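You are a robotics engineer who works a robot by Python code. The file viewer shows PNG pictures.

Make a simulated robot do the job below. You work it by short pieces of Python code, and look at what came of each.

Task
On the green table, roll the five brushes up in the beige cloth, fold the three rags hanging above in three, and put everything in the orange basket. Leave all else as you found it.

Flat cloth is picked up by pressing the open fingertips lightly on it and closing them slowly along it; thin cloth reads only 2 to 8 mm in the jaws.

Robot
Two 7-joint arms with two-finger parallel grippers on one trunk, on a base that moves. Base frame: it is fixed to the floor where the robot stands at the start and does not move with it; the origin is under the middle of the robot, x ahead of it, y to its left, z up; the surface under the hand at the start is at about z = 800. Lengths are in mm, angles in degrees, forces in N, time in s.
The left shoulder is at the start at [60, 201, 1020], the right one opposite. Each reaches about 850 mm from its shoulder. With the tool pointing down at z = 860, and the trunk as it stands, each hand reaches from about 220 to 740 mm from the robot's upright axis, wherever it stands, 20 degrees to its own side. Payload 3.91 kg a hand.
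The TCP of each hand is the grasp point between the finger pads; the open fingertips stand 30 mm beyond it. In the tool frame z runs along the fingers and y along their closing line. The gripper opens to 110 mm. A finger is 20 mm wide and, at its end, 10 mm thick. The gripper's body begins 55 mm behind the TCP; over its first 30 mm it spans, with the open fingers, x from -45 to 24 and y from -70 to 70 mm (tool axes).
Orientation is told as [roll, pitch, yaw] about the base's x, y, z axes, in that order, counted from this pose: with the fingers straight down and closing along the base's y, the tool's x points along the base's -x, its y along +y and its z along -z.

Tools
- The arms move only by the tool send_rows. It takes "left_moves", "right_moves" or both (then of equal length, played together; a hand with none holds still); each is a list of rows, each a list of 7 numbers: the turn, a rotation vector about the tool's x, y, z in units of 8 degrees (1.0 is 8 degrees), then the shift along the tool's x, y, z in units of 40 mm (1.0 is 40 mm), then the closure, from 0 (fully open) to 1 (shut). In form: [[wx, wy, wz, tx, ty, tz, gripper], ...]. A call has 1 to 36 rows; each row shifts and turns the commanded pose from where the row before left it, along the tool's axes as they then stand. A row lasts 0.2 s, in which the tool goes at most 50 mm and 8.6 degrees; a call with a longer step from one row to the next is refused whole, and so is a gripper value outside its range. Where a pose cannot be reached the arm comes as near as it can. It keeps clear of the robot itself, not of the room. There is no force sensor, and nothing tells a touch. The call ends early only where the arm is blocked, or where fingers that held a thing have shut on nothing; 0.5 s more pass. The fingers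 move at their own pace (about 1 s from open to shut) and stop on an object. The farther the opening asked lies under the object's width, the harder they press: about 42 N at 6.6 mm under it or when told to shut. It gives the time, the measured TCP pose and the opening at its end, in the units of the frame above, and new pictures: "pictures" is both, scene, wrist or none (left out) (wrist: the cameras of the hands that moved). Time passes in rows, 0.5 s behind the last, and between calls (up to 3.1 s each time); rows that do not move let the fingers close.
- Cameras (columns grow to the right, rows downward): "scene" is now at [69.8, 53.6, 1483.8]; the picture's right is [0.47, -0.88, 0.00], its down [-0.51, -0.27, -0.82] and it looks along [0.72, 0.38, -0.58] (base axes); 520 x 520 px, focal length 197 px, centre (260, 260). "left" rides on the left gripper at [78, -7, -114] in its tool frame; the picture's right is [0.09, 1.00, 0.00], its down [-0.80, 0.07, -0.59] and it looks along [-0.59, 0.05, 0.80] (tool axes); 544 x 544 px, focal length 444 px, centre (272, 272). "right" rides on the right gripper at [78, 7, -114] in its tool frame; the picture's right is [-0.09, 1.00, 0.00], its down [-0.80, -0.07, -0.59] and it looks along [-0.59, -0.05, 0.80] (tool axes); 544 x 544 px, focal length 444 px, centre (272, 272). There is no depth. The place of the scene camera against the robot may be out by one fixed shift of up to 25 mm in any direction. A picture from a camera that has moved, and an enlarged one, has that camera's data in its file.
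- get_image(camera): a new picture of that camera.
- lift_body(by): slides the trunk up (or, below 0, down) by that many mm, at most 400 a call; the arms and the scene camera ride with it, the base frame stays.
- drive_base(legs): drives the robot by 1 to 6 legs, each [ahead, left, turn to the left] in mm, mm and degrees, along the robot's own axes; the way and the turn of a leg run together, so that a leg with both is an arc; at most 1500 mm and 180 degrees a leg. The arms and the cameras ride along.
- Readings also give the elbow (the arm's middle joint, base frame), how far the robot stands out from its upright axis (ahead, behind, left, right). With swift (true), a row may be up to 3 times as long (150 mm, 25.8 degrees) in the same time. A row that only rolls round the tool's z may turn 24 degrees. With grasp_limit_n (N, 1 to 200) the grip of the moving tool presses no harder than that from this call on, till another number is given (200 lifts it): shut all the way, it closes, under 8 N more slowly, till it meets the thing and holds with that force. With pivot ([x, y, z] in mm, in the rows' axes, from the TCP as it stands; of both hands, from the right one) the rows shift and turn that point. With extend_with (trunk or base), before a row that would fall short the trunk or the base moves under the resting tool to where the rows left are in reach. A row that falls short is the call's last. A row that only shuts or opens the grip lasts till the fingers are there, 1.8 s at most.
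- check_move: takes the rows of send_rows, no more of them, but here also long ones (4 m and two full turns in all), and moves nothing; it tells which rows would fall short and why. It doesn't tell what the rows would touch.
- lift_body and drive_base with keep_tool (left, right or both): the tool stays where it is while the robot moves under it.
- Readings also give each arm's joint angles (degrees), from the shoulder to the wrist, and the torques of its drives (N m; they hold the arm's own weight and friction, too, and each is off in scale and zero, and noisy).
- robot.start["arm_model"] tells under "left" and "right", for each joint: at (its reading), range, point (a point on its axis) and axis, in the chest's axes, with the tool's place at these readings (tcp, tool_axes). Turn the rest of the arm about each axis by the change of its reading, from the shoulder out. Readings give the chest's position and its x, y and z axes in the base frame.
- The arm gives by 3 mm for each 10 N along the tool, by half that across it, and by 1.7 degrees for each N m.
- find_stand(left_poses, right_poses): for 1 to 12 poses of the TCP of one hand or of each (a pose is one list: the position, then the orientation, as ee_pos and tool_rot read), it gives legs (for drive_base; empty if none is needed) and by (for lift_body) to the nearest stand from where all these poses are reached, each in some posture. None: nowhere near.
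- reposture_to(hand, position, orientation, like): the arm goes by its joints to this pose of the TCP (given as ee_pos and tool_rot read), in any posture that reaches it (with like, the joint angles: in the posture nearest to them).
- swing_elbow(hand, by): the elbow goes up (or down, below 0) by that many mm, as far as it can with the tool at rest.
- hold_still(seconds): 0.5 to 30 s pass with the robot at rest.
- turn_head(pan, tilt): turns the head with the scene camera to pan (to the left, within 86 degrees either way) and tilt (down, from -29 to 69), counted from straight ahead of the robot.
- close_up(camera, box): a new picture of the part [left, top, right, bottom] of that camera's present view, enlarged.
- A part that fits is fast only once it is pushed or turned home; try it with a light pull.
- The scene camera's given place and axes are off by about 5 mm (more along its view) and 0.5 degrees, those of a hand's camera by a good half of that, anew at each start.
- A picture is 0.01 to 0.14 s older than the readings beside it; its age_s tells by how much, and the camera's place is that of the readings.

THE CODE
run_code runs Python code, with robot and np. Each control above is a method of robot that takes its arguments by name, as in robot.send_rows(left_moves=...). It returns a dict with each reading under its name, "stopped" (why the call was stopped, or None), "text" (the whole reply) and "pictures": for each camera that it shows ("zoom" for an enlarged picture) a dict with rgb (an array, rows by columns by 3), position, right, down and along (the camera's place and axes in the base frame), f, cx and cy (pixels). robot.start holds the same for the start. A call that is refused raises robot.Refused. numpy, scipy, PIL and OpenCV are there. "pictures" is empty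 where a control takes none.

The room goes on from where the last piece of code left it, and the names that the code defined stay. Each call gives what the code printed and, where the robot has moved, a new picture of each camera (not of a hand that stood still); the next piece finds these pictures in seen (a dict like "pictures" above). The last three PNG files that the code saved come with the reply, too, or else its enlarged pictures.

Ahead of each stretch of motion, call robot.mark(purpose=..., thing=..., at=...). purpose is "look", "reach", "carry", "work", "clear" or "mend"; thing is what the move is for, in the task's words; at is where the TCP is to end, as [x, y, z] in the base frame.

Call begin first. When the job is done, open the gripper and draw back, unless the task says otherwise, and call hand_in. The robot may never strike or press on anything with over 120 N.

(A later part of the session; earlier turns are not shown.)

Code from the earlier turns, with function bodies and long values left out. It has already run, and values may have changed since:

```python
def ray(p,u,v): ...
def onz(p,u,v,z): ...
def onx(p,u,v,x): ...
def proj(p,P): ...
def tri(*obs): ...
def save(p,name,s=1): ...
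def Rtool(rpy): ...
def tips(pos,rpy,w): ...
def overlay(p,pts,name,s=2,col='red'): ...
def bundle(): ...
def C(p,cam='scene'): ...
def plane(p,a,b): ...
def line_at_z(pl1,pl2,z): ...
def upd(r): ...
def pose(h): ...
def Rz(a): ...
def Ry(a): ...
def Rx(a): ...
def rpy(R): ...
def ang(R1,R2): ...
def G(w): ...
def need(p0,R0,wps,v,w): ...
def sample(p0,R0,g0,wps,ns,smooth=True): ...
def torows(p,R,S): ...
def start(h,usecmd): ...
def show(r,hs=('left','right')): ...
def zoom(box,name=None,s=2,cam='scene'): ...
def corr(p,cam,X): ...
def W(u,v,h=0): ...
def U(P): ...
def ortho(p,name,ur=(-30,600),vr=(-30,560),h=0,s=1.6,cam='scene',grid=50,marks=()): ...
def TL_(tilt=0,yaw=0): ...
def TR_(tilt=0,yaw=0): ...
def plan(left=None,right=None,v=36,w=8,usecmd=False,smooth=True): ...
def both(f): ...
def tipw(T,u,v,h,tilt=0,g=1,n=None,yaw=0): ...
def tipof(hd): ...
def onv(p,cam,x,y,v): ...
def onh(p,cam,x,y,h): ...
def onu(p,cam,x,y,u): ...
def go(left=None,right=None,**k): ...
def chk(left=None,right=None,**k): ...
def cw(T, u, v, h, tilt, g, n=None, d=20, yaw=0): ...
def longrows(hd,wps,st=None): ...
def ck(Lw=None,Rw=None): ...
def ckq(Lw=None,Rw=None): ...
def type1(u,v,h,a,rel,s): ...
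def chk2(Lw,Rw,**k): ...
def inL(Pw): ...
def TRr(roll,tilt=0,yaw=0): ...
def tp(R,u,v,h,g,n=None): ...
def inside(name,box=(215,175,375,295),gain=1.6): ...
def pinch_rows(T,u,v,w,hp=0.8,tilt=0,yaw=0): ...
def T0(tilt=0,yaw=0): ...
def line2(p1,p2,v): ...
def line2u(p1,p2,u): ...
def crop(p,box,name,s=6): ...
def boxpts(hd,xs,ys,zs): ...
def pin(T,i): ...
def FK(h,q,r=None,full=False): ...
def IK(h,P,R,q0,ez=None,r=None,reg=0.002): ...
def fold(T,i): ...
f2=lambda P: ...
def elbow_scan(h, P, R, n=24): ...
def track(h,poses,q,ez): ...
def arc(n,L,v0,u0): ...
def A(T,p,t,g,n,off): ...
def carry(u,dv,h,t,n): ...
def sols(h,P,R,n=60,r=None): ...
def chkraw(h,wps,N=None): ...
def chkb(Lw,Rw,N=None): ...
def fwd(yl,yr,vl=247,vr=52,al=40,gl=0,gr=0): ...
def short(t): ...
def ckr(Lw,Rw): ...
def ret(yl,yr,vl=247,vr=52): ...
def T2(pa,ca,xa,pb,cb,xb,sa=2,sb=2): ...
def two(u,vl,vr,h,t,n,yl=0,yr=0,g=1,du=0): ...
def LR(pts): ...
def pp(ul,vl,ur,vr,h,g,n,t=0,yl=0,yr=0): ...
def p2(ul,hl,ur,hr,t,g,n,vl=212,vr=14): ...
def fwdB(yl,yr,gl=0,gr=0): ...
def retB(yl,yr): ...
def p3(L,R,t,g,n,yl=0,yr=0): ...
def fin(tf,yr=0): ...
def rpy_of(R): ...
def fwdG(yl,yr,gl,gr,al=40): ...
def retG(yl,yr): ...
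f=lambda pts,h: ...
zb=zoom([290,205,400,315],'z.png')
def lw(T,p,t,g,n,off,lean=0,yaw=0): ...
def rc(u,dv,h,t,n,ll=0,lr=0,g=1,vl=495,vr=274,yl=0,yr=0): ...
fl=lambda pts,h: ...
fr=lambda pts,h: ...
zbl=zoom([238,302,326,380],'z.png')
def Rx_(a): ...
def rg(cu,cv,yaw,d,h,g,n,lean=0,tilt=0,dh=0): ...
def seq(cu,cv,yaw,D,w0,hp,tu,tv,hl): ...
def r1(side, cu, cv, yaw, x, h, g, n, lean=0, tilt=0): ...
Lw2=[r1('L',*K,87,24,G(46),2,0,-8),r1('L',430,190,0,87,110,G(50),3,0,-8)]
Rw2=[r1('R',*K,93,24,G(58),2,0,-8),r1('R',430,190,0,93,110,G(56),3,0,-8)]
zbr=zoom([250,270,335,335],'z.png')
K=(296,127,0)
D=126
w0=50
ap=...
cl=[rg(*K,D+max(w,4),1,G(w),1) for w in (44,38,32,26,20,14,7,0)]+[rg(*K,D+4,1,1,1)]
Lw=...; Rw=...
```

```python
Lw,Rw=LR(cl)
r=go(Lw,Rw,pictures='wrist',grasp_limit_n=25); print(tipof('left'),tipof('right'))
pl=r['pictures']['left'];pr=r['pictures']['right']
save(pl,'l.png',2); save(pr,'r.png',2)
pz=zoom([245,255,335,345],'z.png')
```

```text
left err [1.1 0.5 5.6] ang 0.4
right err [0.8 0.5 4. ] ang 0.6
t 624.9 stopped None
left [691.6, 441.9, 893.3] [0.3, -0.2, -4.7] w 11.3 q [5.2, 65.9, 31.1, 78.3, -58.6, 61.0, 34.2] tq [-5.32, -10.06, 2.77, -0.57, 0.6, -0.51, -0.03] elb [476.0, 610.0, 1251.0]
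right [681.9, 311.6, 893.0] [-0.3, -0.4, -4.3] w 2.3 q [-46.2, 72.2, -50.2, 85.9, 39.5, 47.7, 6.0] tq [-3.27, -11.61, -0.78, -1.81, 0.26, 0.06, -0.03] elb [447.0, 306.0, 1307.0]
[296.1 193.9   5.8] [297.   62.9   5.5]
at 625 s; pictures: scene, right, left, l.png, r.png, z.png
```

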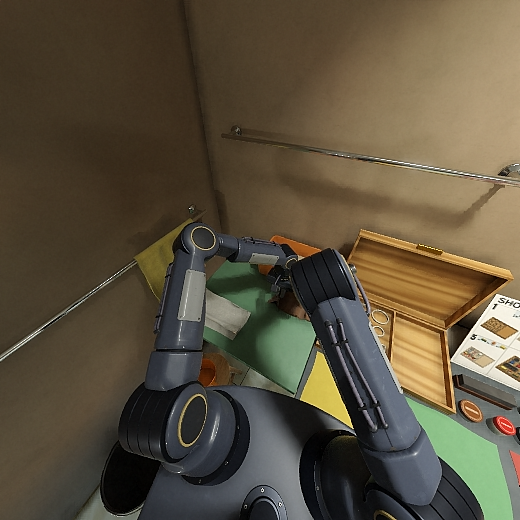

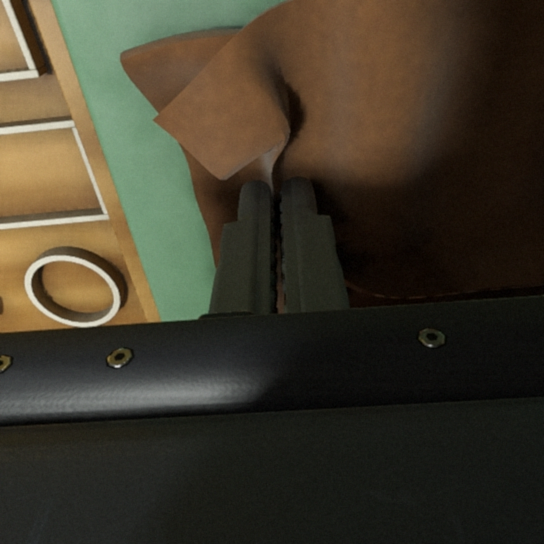

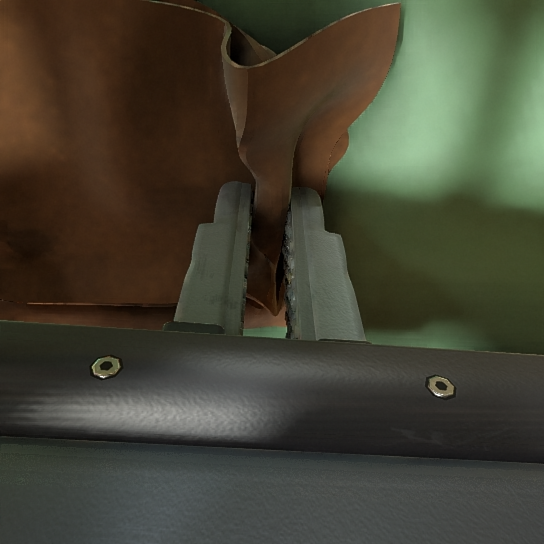

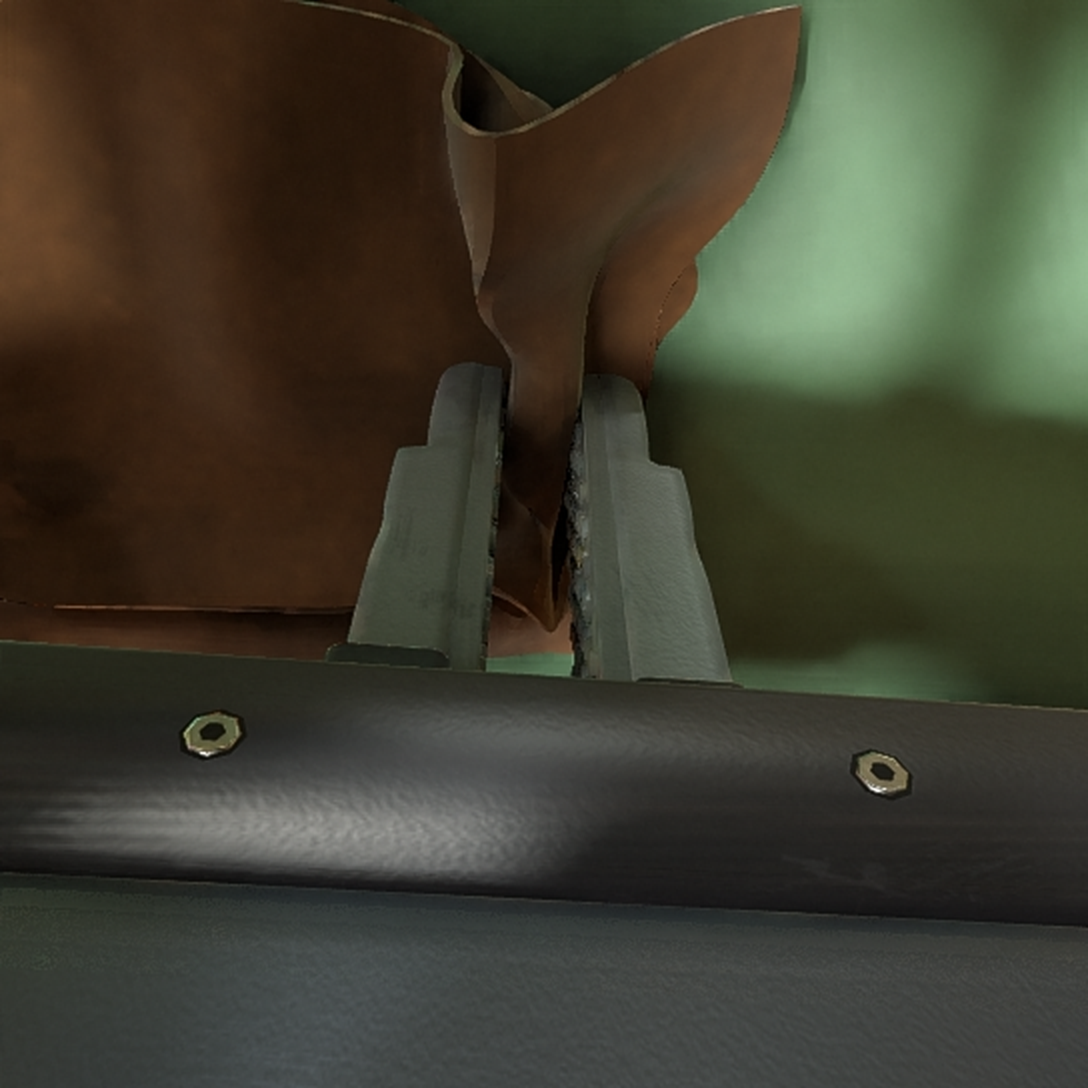

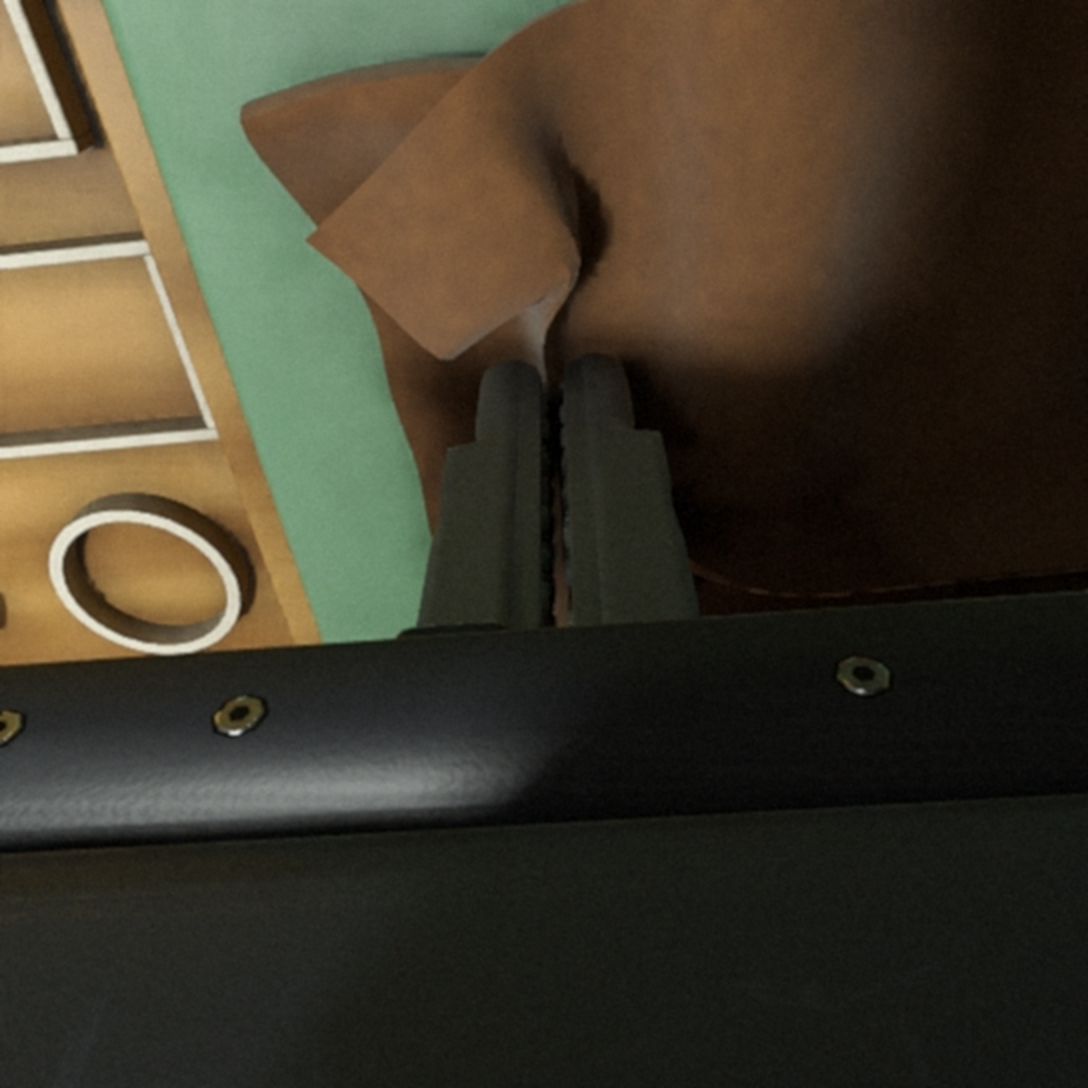

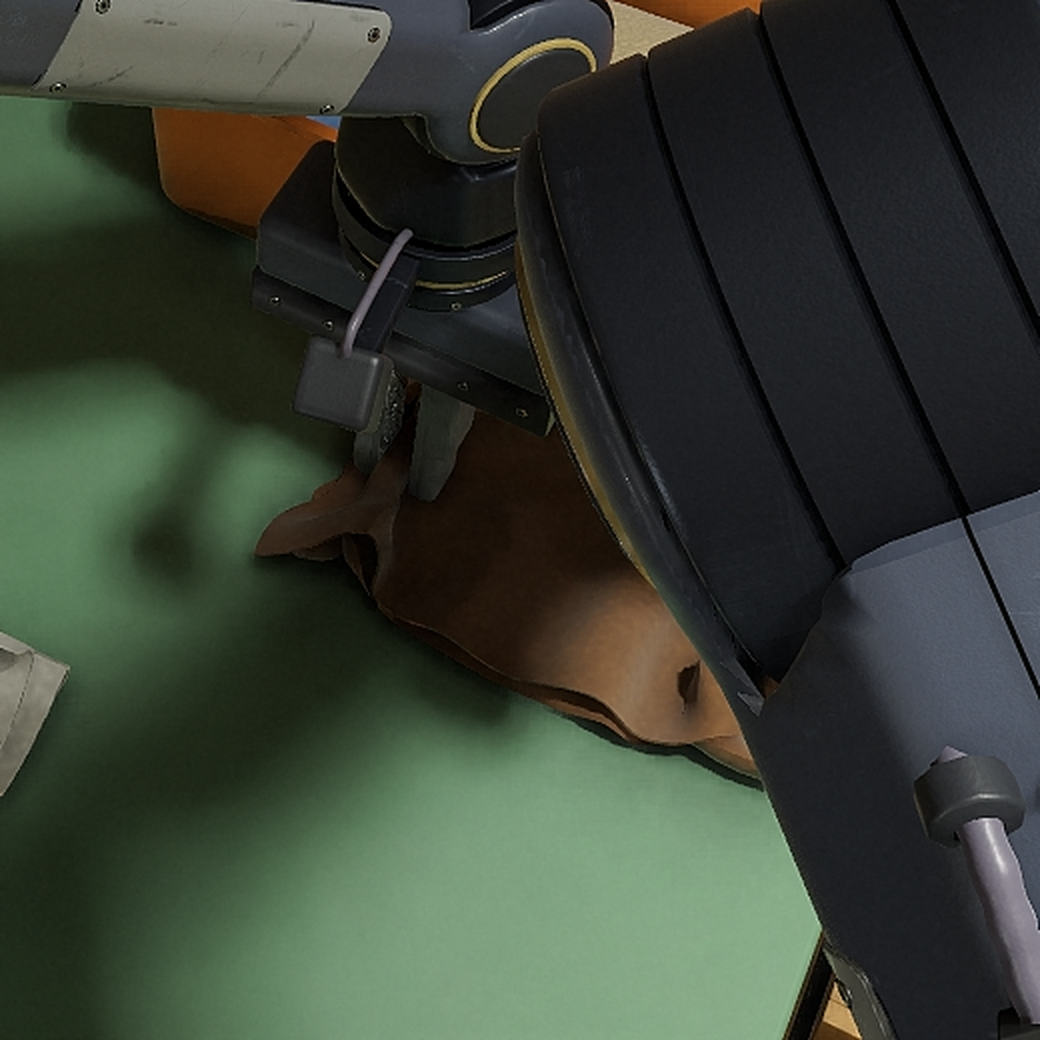

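```python
def gsave(p,name,gam=0.55,s=2):
    q=dict(p); q['rgb']=np.clip(255*(np.asarray(p['rgb'])/255.)**gam,0,255); save(q,name,s)
zr=zoom([100,0,540,330],cam='right'); gsave(zr,'zr.png')
zs=zoom([275,290,317,332]); gsave(zs,'z.png')
zl=zoom([0,0,400,340],cam='left'); gsave(zl,'zl.png')
```

```text
at 625 s; pictures: zr.png, z.png, zl.png
```

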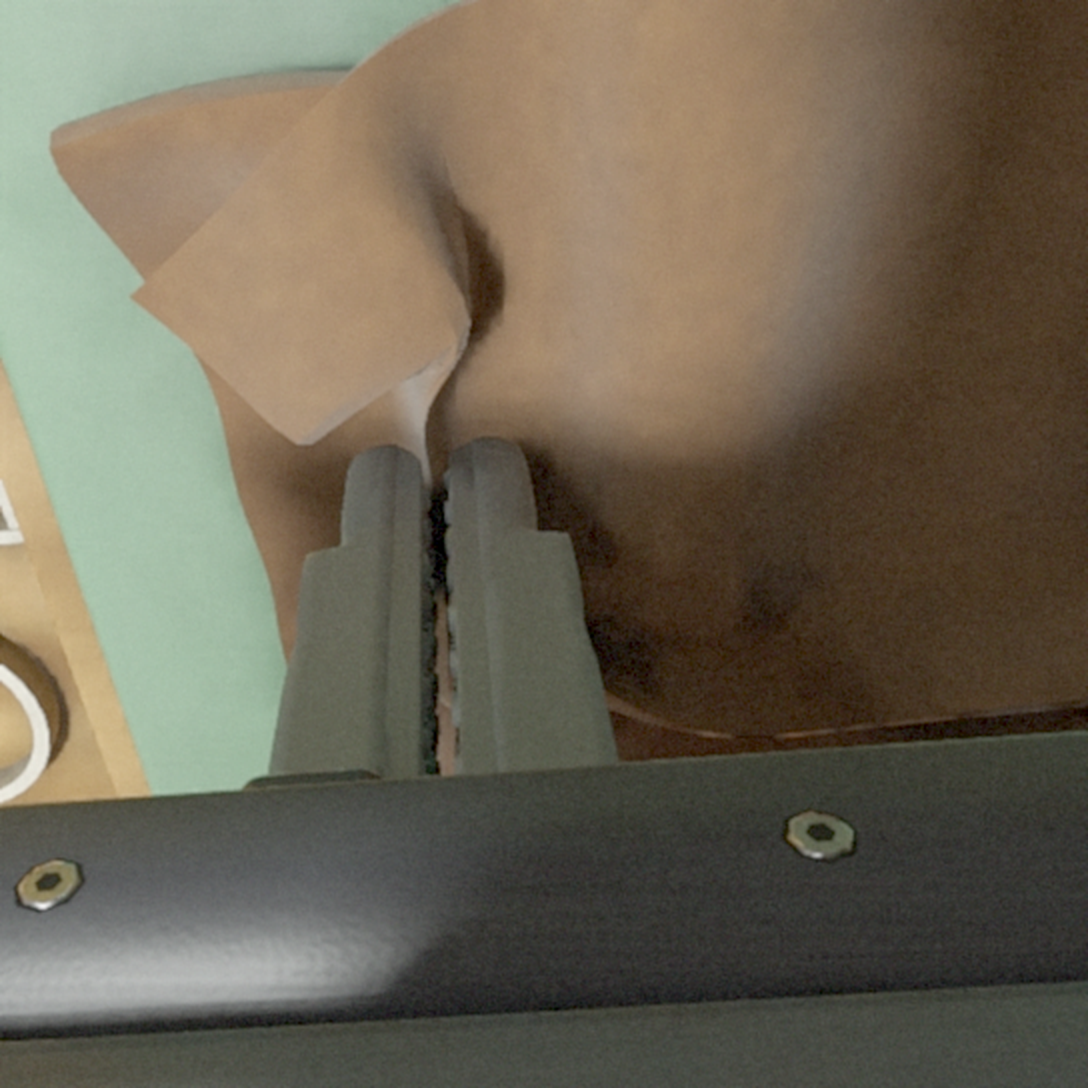

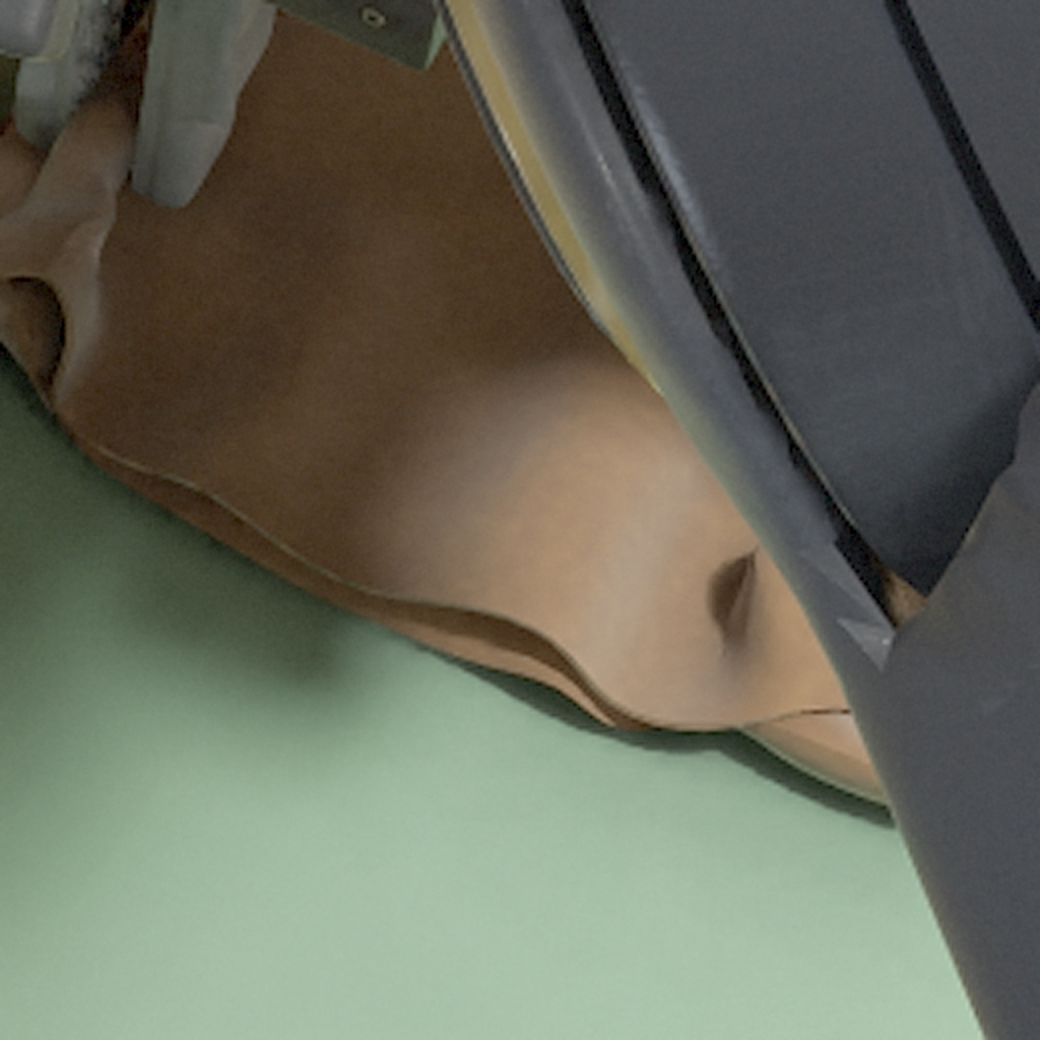

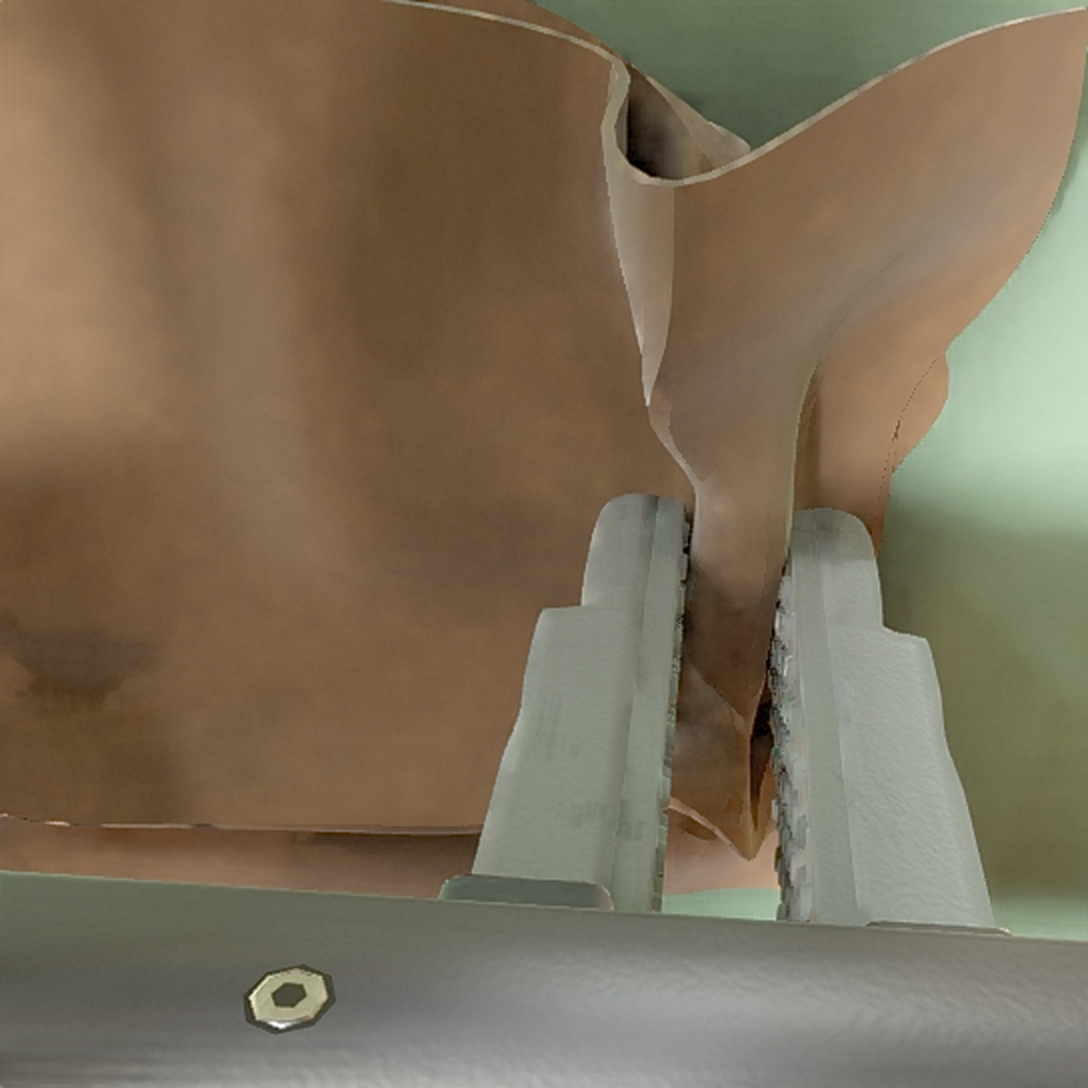

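```python
print('lower end',fr([(242,108),(300,205),(370,305),(388,390),(415,460),(432,535)],4))
print('lower near fold',fr([(242,108),(400,60),(490,55)],6))
print('outer finger',tipof('right'))
for h in (10,20,30): print(h,[np.round(onh(zs,'scene',x/2,y/2,h)[:2]).tolist() for x,y in [(100,450),(200,490),(370,590),(520,620),(640,715),(740,728)]])
print('bottom',[np.round(onh(zs,'scene',x/2,y/2,1)[:2]).tolist() for x,y in [(60,420),(240,560),(420,650),(600,735),(740,755),(890,825)]])
```

```text
lower end [[244.0, 21.0], [259.0, 26.0], [276.0, 34.0], [291.0, 34.0], [306.0, 36.0], [324.0, 36.0]]
lower near fold [[244.0, 22.0], [240.0, 46.0], [240.0, 58.0]]
outer finger [297.   62.9   5.5]
10 [[235.0, 168.0], [237.0, 151.0], [234.0, 120.0], [241.0, 97.0], [235.0, 74.0], [241.0, 60.0]]
20 [[229.0, 166.0], [231.0, 149.0], [228.0, 118.0], [235.0, 96.0], [229.0, 74.0], [235.0, 60.0]]
30 [[224.0, 164.0], [225.0, 147.0], [222.0, 117.0], [229.0, 95.0], [223.0, 73.0], [229.0, 59.0]]
bottom [[242.0, 178.0], [234.0, 141.0], [233.0, 110.0], [234.0, 79.0], [242.0, 59.0], [242.0, 34.0]]
at 625 s; pictures: none, as the robot has not moved
```

```python
Lw=[r1('L',*K,65,6,1,2,5),r1('L',*K,66,10,1,2,12),r1('L',*K,66,10,1,4,14),r1('L',*K,66,10,1,1,14)]
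Rw=[r1('R',*K,71,2,1,2),r1('R',*K,76,2,G(14),2),r1('R',*K,93,2,G(46),4),r1('R',*K,93,2,G(46),1)]
if chk2(Lw,Rw):
    robot.mark(purpose='mend',thing='brown rag',at=[float(x) for x in Rw[-1][0]])
    r=go(Lw,Rw,pictures='wrist'); print(tipof('left'),tipof('right'))
    pl=r['pictures']['left'];pr=r['pictures']['right']
    gsave(pl,'l.png',.7); gsave(pr,'r.png',.7)
    pz=zoom([245,255,335,345]); gsave(pz,'z.png',.7)
```

```text
9 every row is in reach
left err [-0.1 -0.5  0.5] ang 0.4
right err [1.2 3.1 3.2] ang 0.4
t 626.8 stopped None
left [691.1, 449.2, 896.3] [-13.7, 0.0, -4.8] w 9.4 q [14.9, 66.5, 38.2, 77.7, -50.4, 58.7, 22.9] tq [-4.58, -15.55, 3.64, -2.93, -0.12, 0.21, 0.04] elb [460.0, 655.1, 1230.0]
right [680.0, 286.2, 893.2] [0.0, -0.4, -4.6] w 45.5 q [-44.5, 69.7, -50.0, 89.6, 39.3, 45.4, 2.6] tq [-1.69, -11.99, -3.41, -0.86, -0.63, -0.07, -0.03] elb [453.0, 293.0, 1317.0]
[294.9 193.9   9.7] [297.1  37.6   5.7]
at 627 s; pictures: scene, right, left, l.png, r.png, z.png
```

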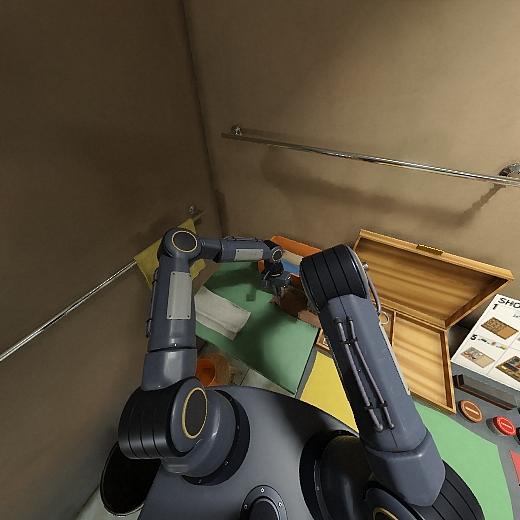

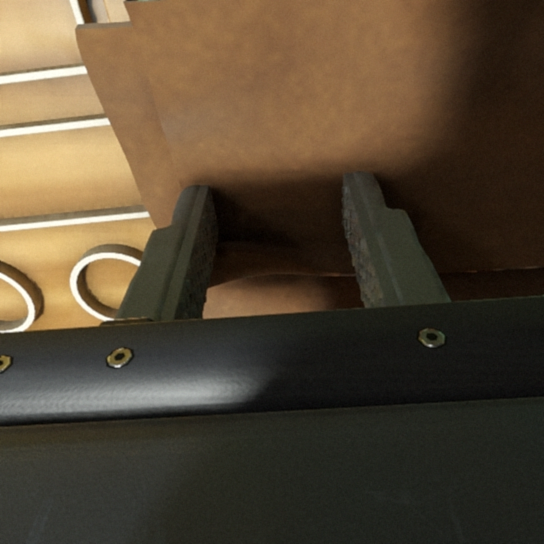

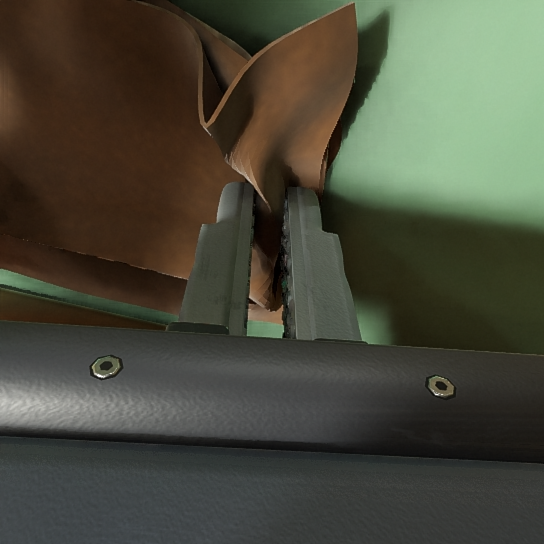

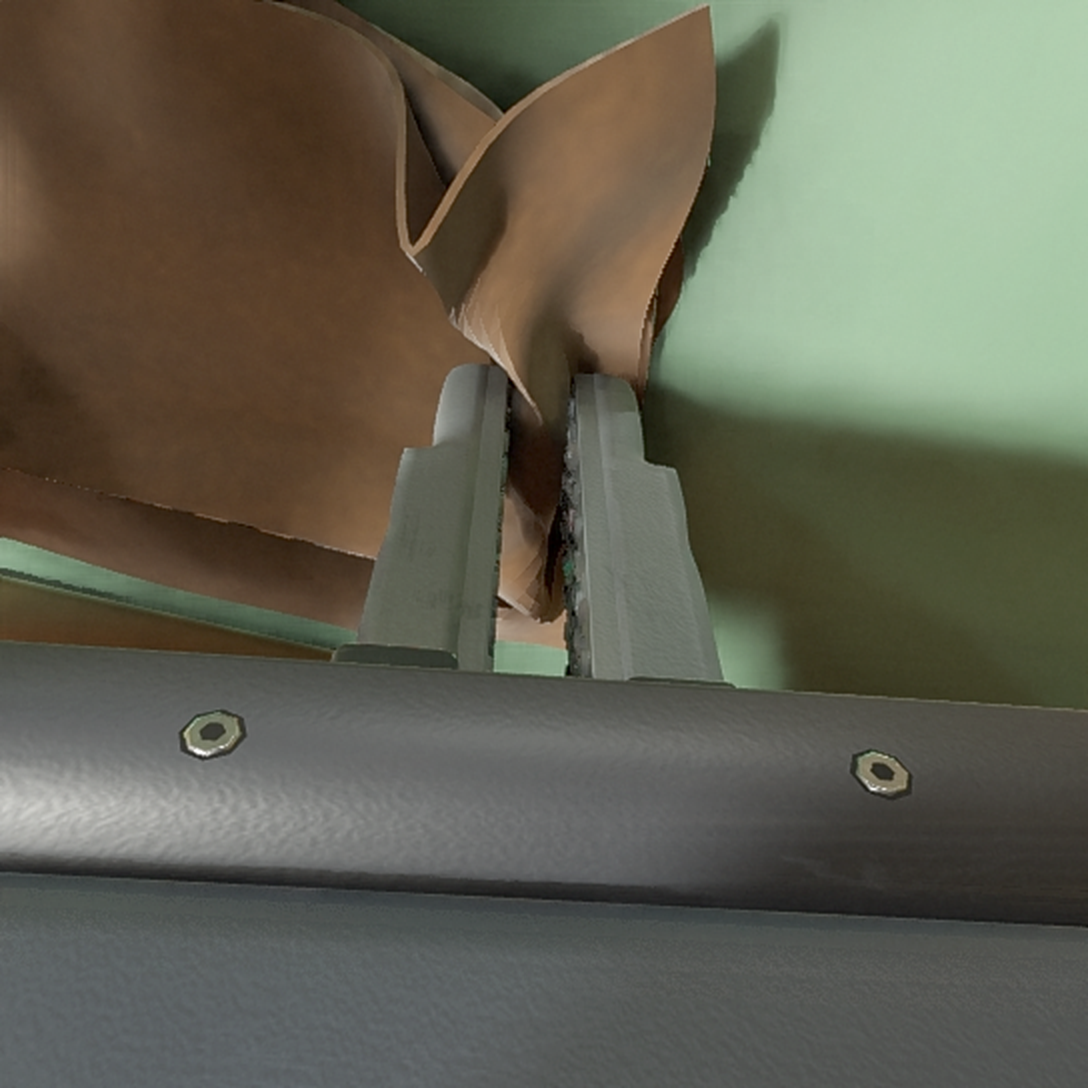

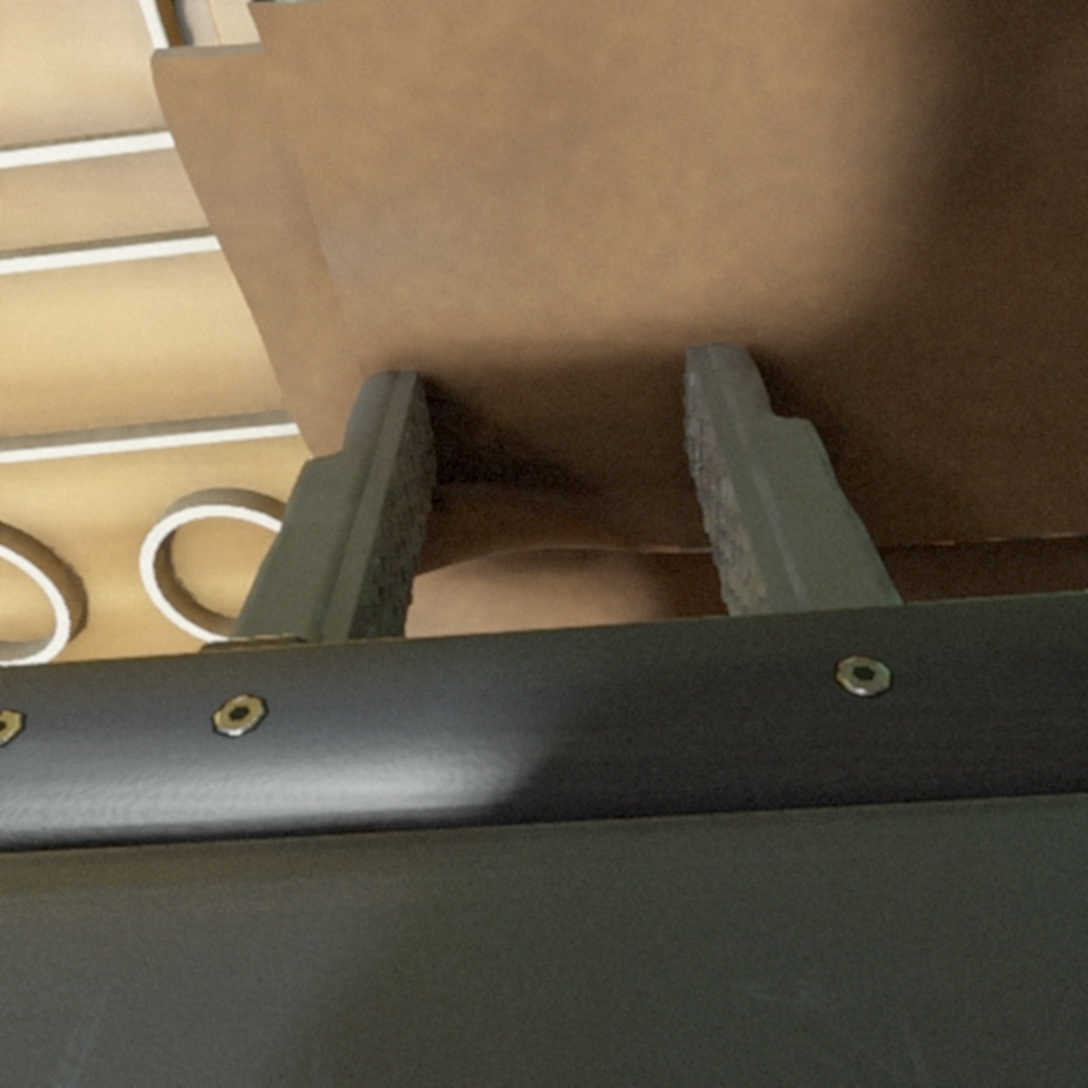

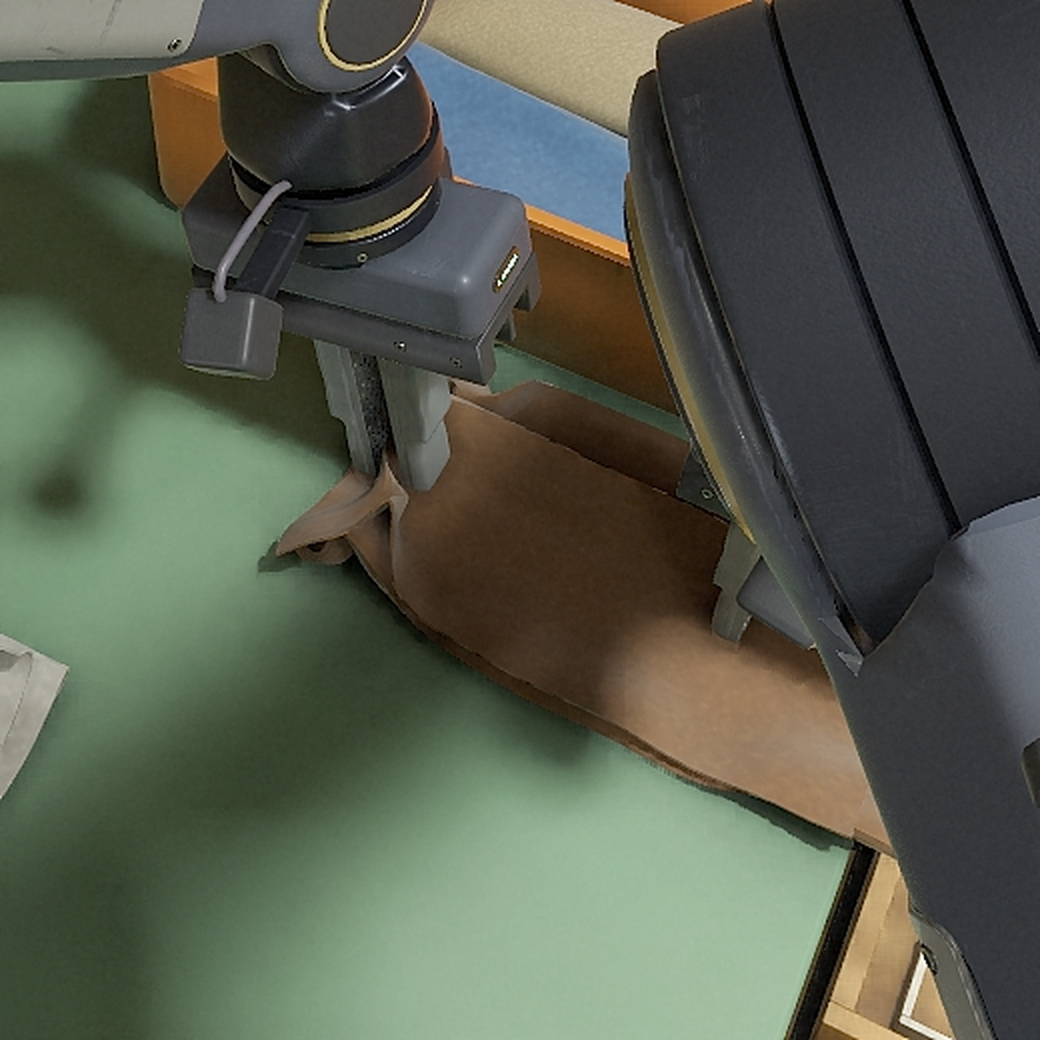

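```python
print('top end',fr([(255,5),(310,200),(355,350)],5),'lower',fr([(153,60),(220,250),(305,440)],3))
Lw=[r1('L',*K,66,10,1,1,14),r1('L',*K,66,10,1,2,14),r1('L',*K,66,10,1,2,14)]
Rw=[r1('R',*K,89,12,G(48),1),r1('R',*K,82.5,13,G(56),2,-0.5),r1('R',*K,82.5,0.5,G(56),2,-0.5)]
ws=[49,42,35,28,21,14,0,0]
Lw2=[r1('L',*K,66-(56-max(w,6))/2,10,1,1,15) for w in ws]
Rw2=[r1('R',*K,82.5,0.5,G(w),1,-0.5) for w in ws]
if chk2(Lw+Lw2,Rw+Rw2):
    r=go(Lw,Rw); print(tipof('left'),tipof('right'))
    r=go(Lw2,Rw2,pictures='wrist',grasp_limit_n=25)
    print(tipof('left'),tipof('right'))
    pl=r['pictures']['left'];pr=r['pictures']['right']
    gsave(pl,'l.png',.7); gsave(pr,'r.png',.7)
    pz=zoom([245,255,335,345]); gsave(pz,'z.png',.7)
```

```text
top end [[232.0, 2.0], [258.0, 3.0], [283.0, 4.0]] lower [[237.0, -16.0], [265.0, -15.0], [301.0, -10.0]]
13 every row is in reach
left err [-0.2 -0.2  0.5] ang 0.4
right err [ 0.4 -0.3  4.4] ang 0.2
t 628.3 stopped None
left [691.0, 449.5, 896.3] [-13.6, 0.0, -4.7] w 9.4 q [15.0, 66.5, 38.1, 77.6, -50.4, 58.6, 23.0] tq [-6.06, -14.96, 4.35, -2.73, 0.21, 0.1, 0.03] elb [460.0, 655.1, 1230.0]
right [680.1, 293.6, 892.9] [-0.6, 0.1, -4.7] w 56.1 q [-45.0, 70.7, -49.9, 88.0, 38.5, 46.7, 4.6] tq [-4.14, -11.33, -1.8, -3.41, 0.14, -0.4, 0.01] elb [452.0, 297.0, 1313.0]
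[294.8 194.2   9.6] [296.4  44.7   5.4]
left err [ 0.1 -0.4  0.8] ang 0.4
right err [ 1.1 -0.6  4.5] ang 0.2
t 630.5 stopped None
left [689.3, 424.8, 896.5] [-14.6, -0.1, -4.7] w 9.4 q [13.4, 67.6, 39.2, 78.1, -51.0, 58.1, 25.7] tq [-6.05, -15.0, 5.25, -1.85, 0.31, -0.22, -0.04] elb [466.0, 647.0, 1226.0]
right [680.8, 293.3, 893.0] [-0.6, -0.2, -4.7] w 12.7 q [-45.0, 70.6, -50.0, 88.1, 38.4, 46.5, 4.7] tq [-4.01, -11.82, -0.5, -3.5, 0.47, -0.3, -0.06] elb [451.0, 297.0, 1313.0]
[295.1 169.   10. ] [297.3  44.5   5.5]
at 630 s; pictures: scene, right, left, l.png, r.png, z.png
```

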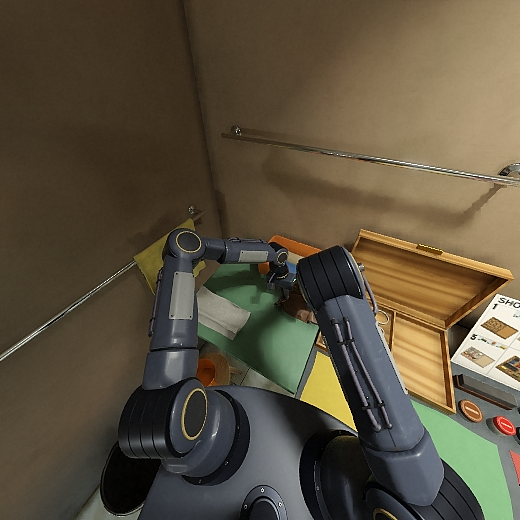

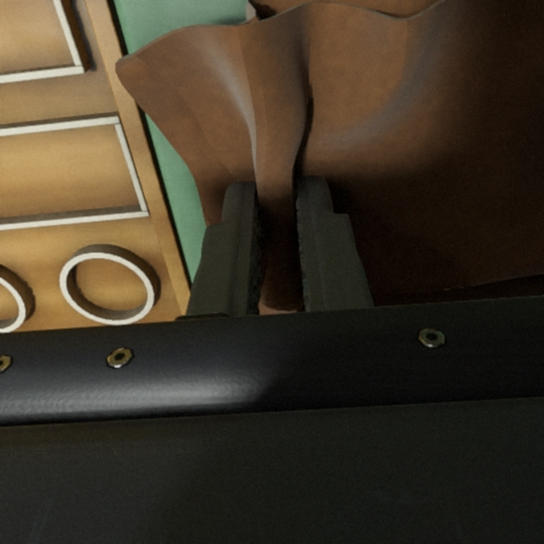

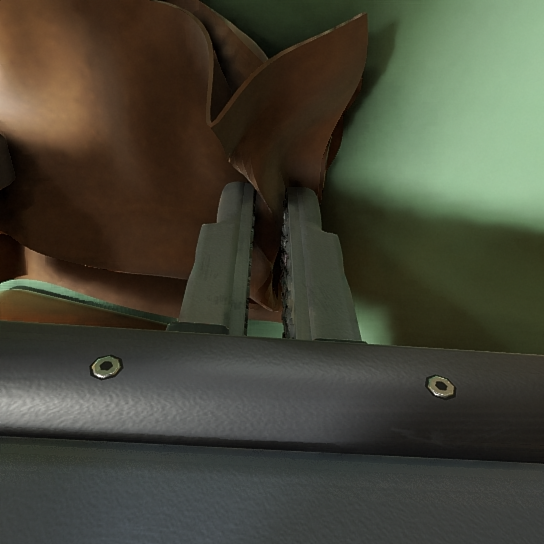

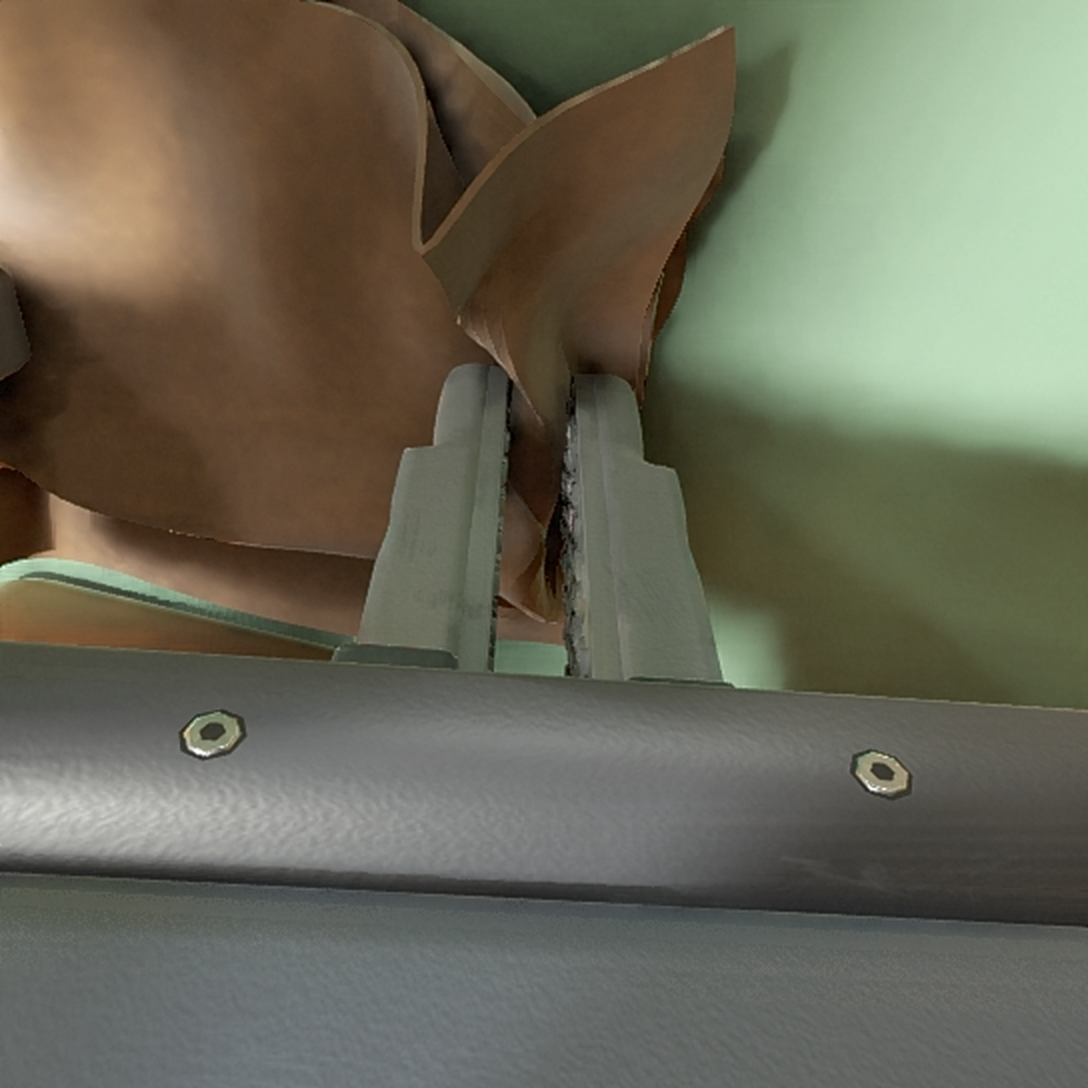

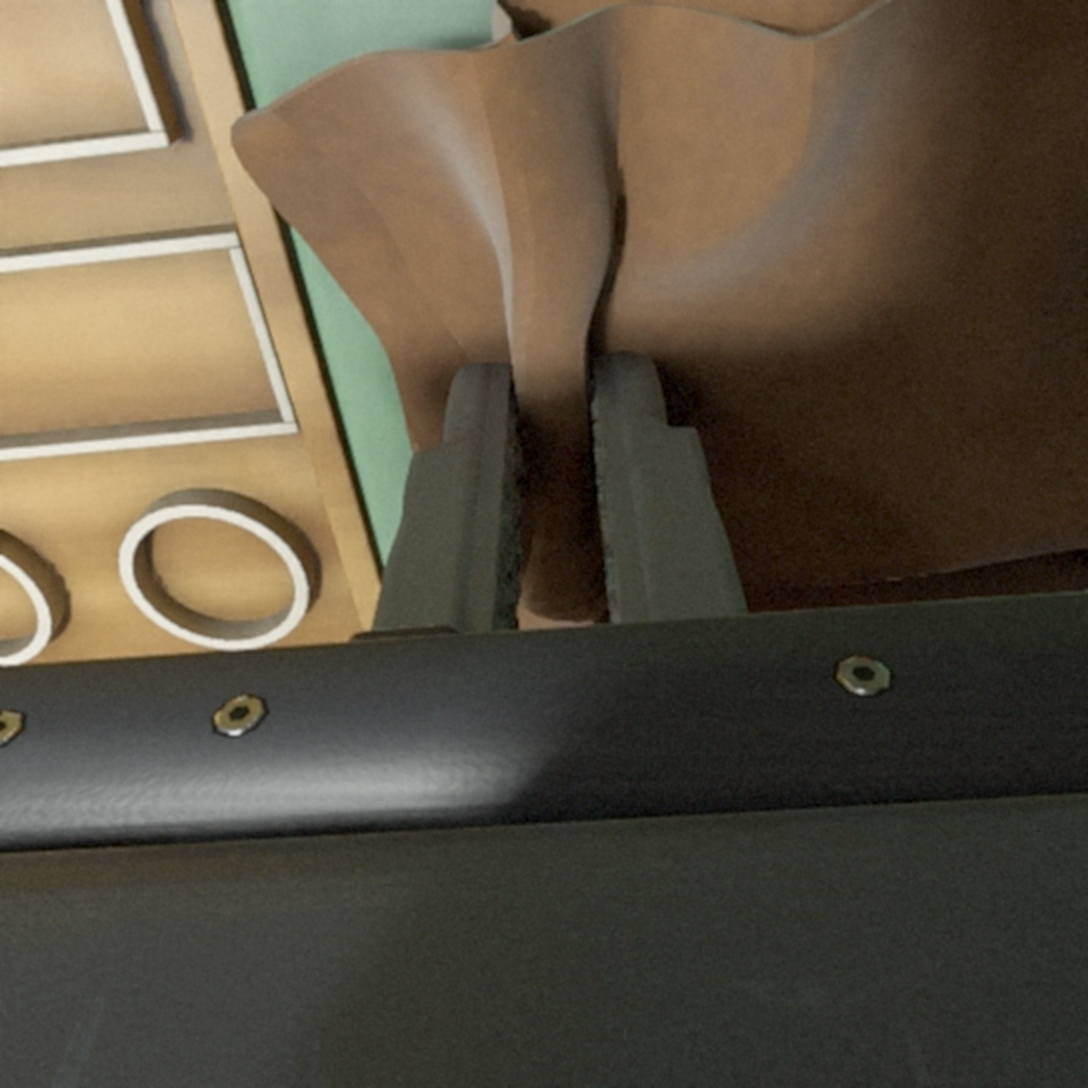

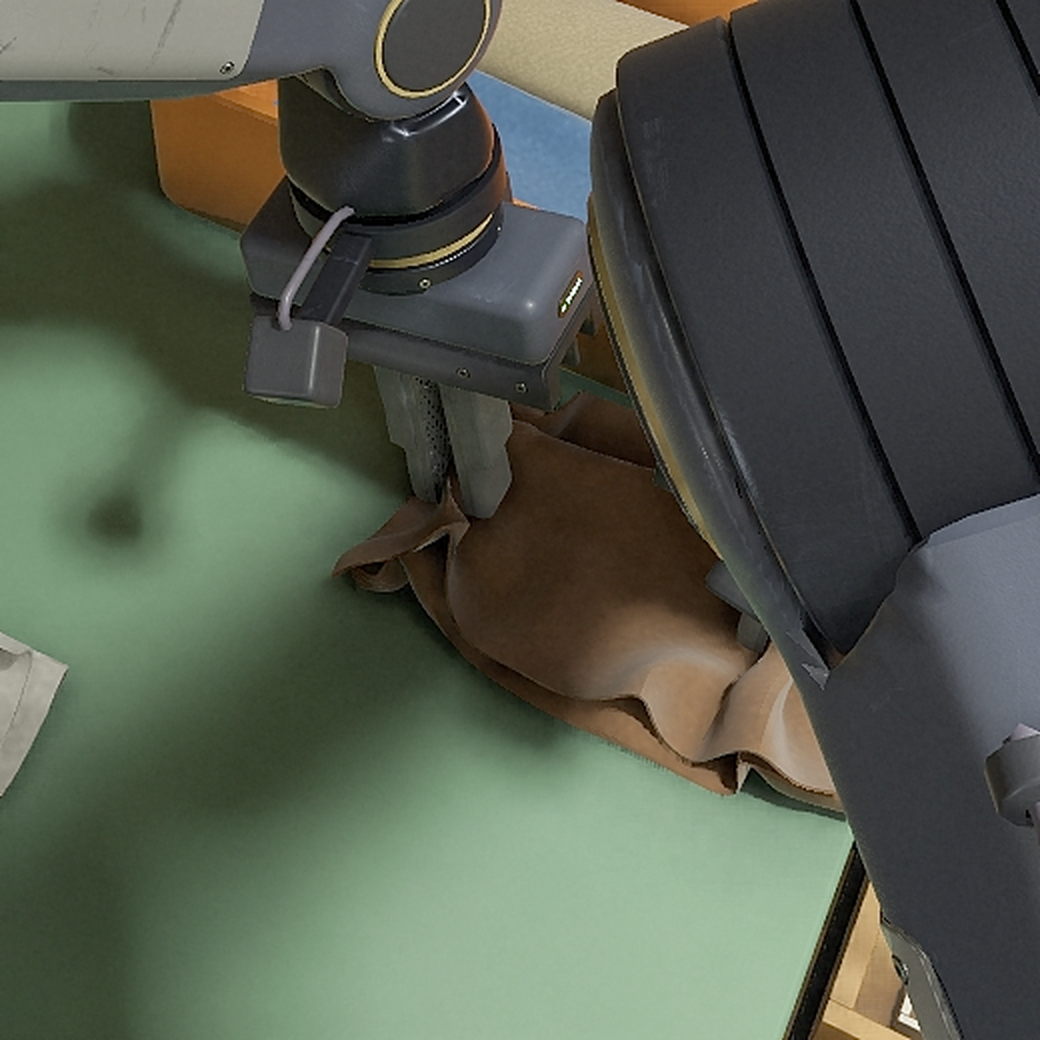

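```python
K2=(296,106.5,0)
Lw=[r1('L',294,106.5,0,60,24,1,3,15),r1('L',283,108,0,49,62,1,4,17)]
Rw=[r1('R',294,106.5,0,59,22,1,3,6),r1('R',283,108,0,49,62,1,4,15)]
if chk2(Lw,Rw):
    robot.mark(purpose='carry',thing='brown rag',at=[float(x) for x in W(436,255,42)])
    r=go(Lw,Rw,pictures='wrist')
    print(tipof('left'),tipof('right'))
    pl=r['pictures']['left'];pr=r['pictures']['right']
    gsave(pl,'l.png',.7); gsave(pr,'r.png',.7)
    pz=zoom([245,255,335,345]); gsave(pz,'z.png',.7)
```

```text
7 every row is in reach
left err [ 0.1 -1.4 -0.1] ang 0.2
right err [ 0.2 -0.7 -0.5] ang 0.3
t 632.4 stopped None
left [675.6, 414.9, 947.3] [-16.9, -0.1, -4.7] w 9.4 q [13.8, 61.6, 42.4, 82.3, -46.8, 60.1, 26.8] tq [-5.65, -15.36, 5.6, -3.22, 0.39, -0.12, -0.01] elb [449.0, 654.0, 1258.0]
right [667.4, 300.7, 948.5] [14.9, 0.3, -4.7] w 9.7 q [-41.9, 55.9, -44.7, 96.8, 45.2, 43.8, -7.1] tq [-4.58, -13.55, -1.51, -5.15, 0.18, 0.16, -0.01] elb [446.0, 232.0, 1373.0]
[282.3 156.8  61.1] [283.1  58.8  62. ]
at 633 s; pictures: scene, right, left, l.png, r.png, z.png
```

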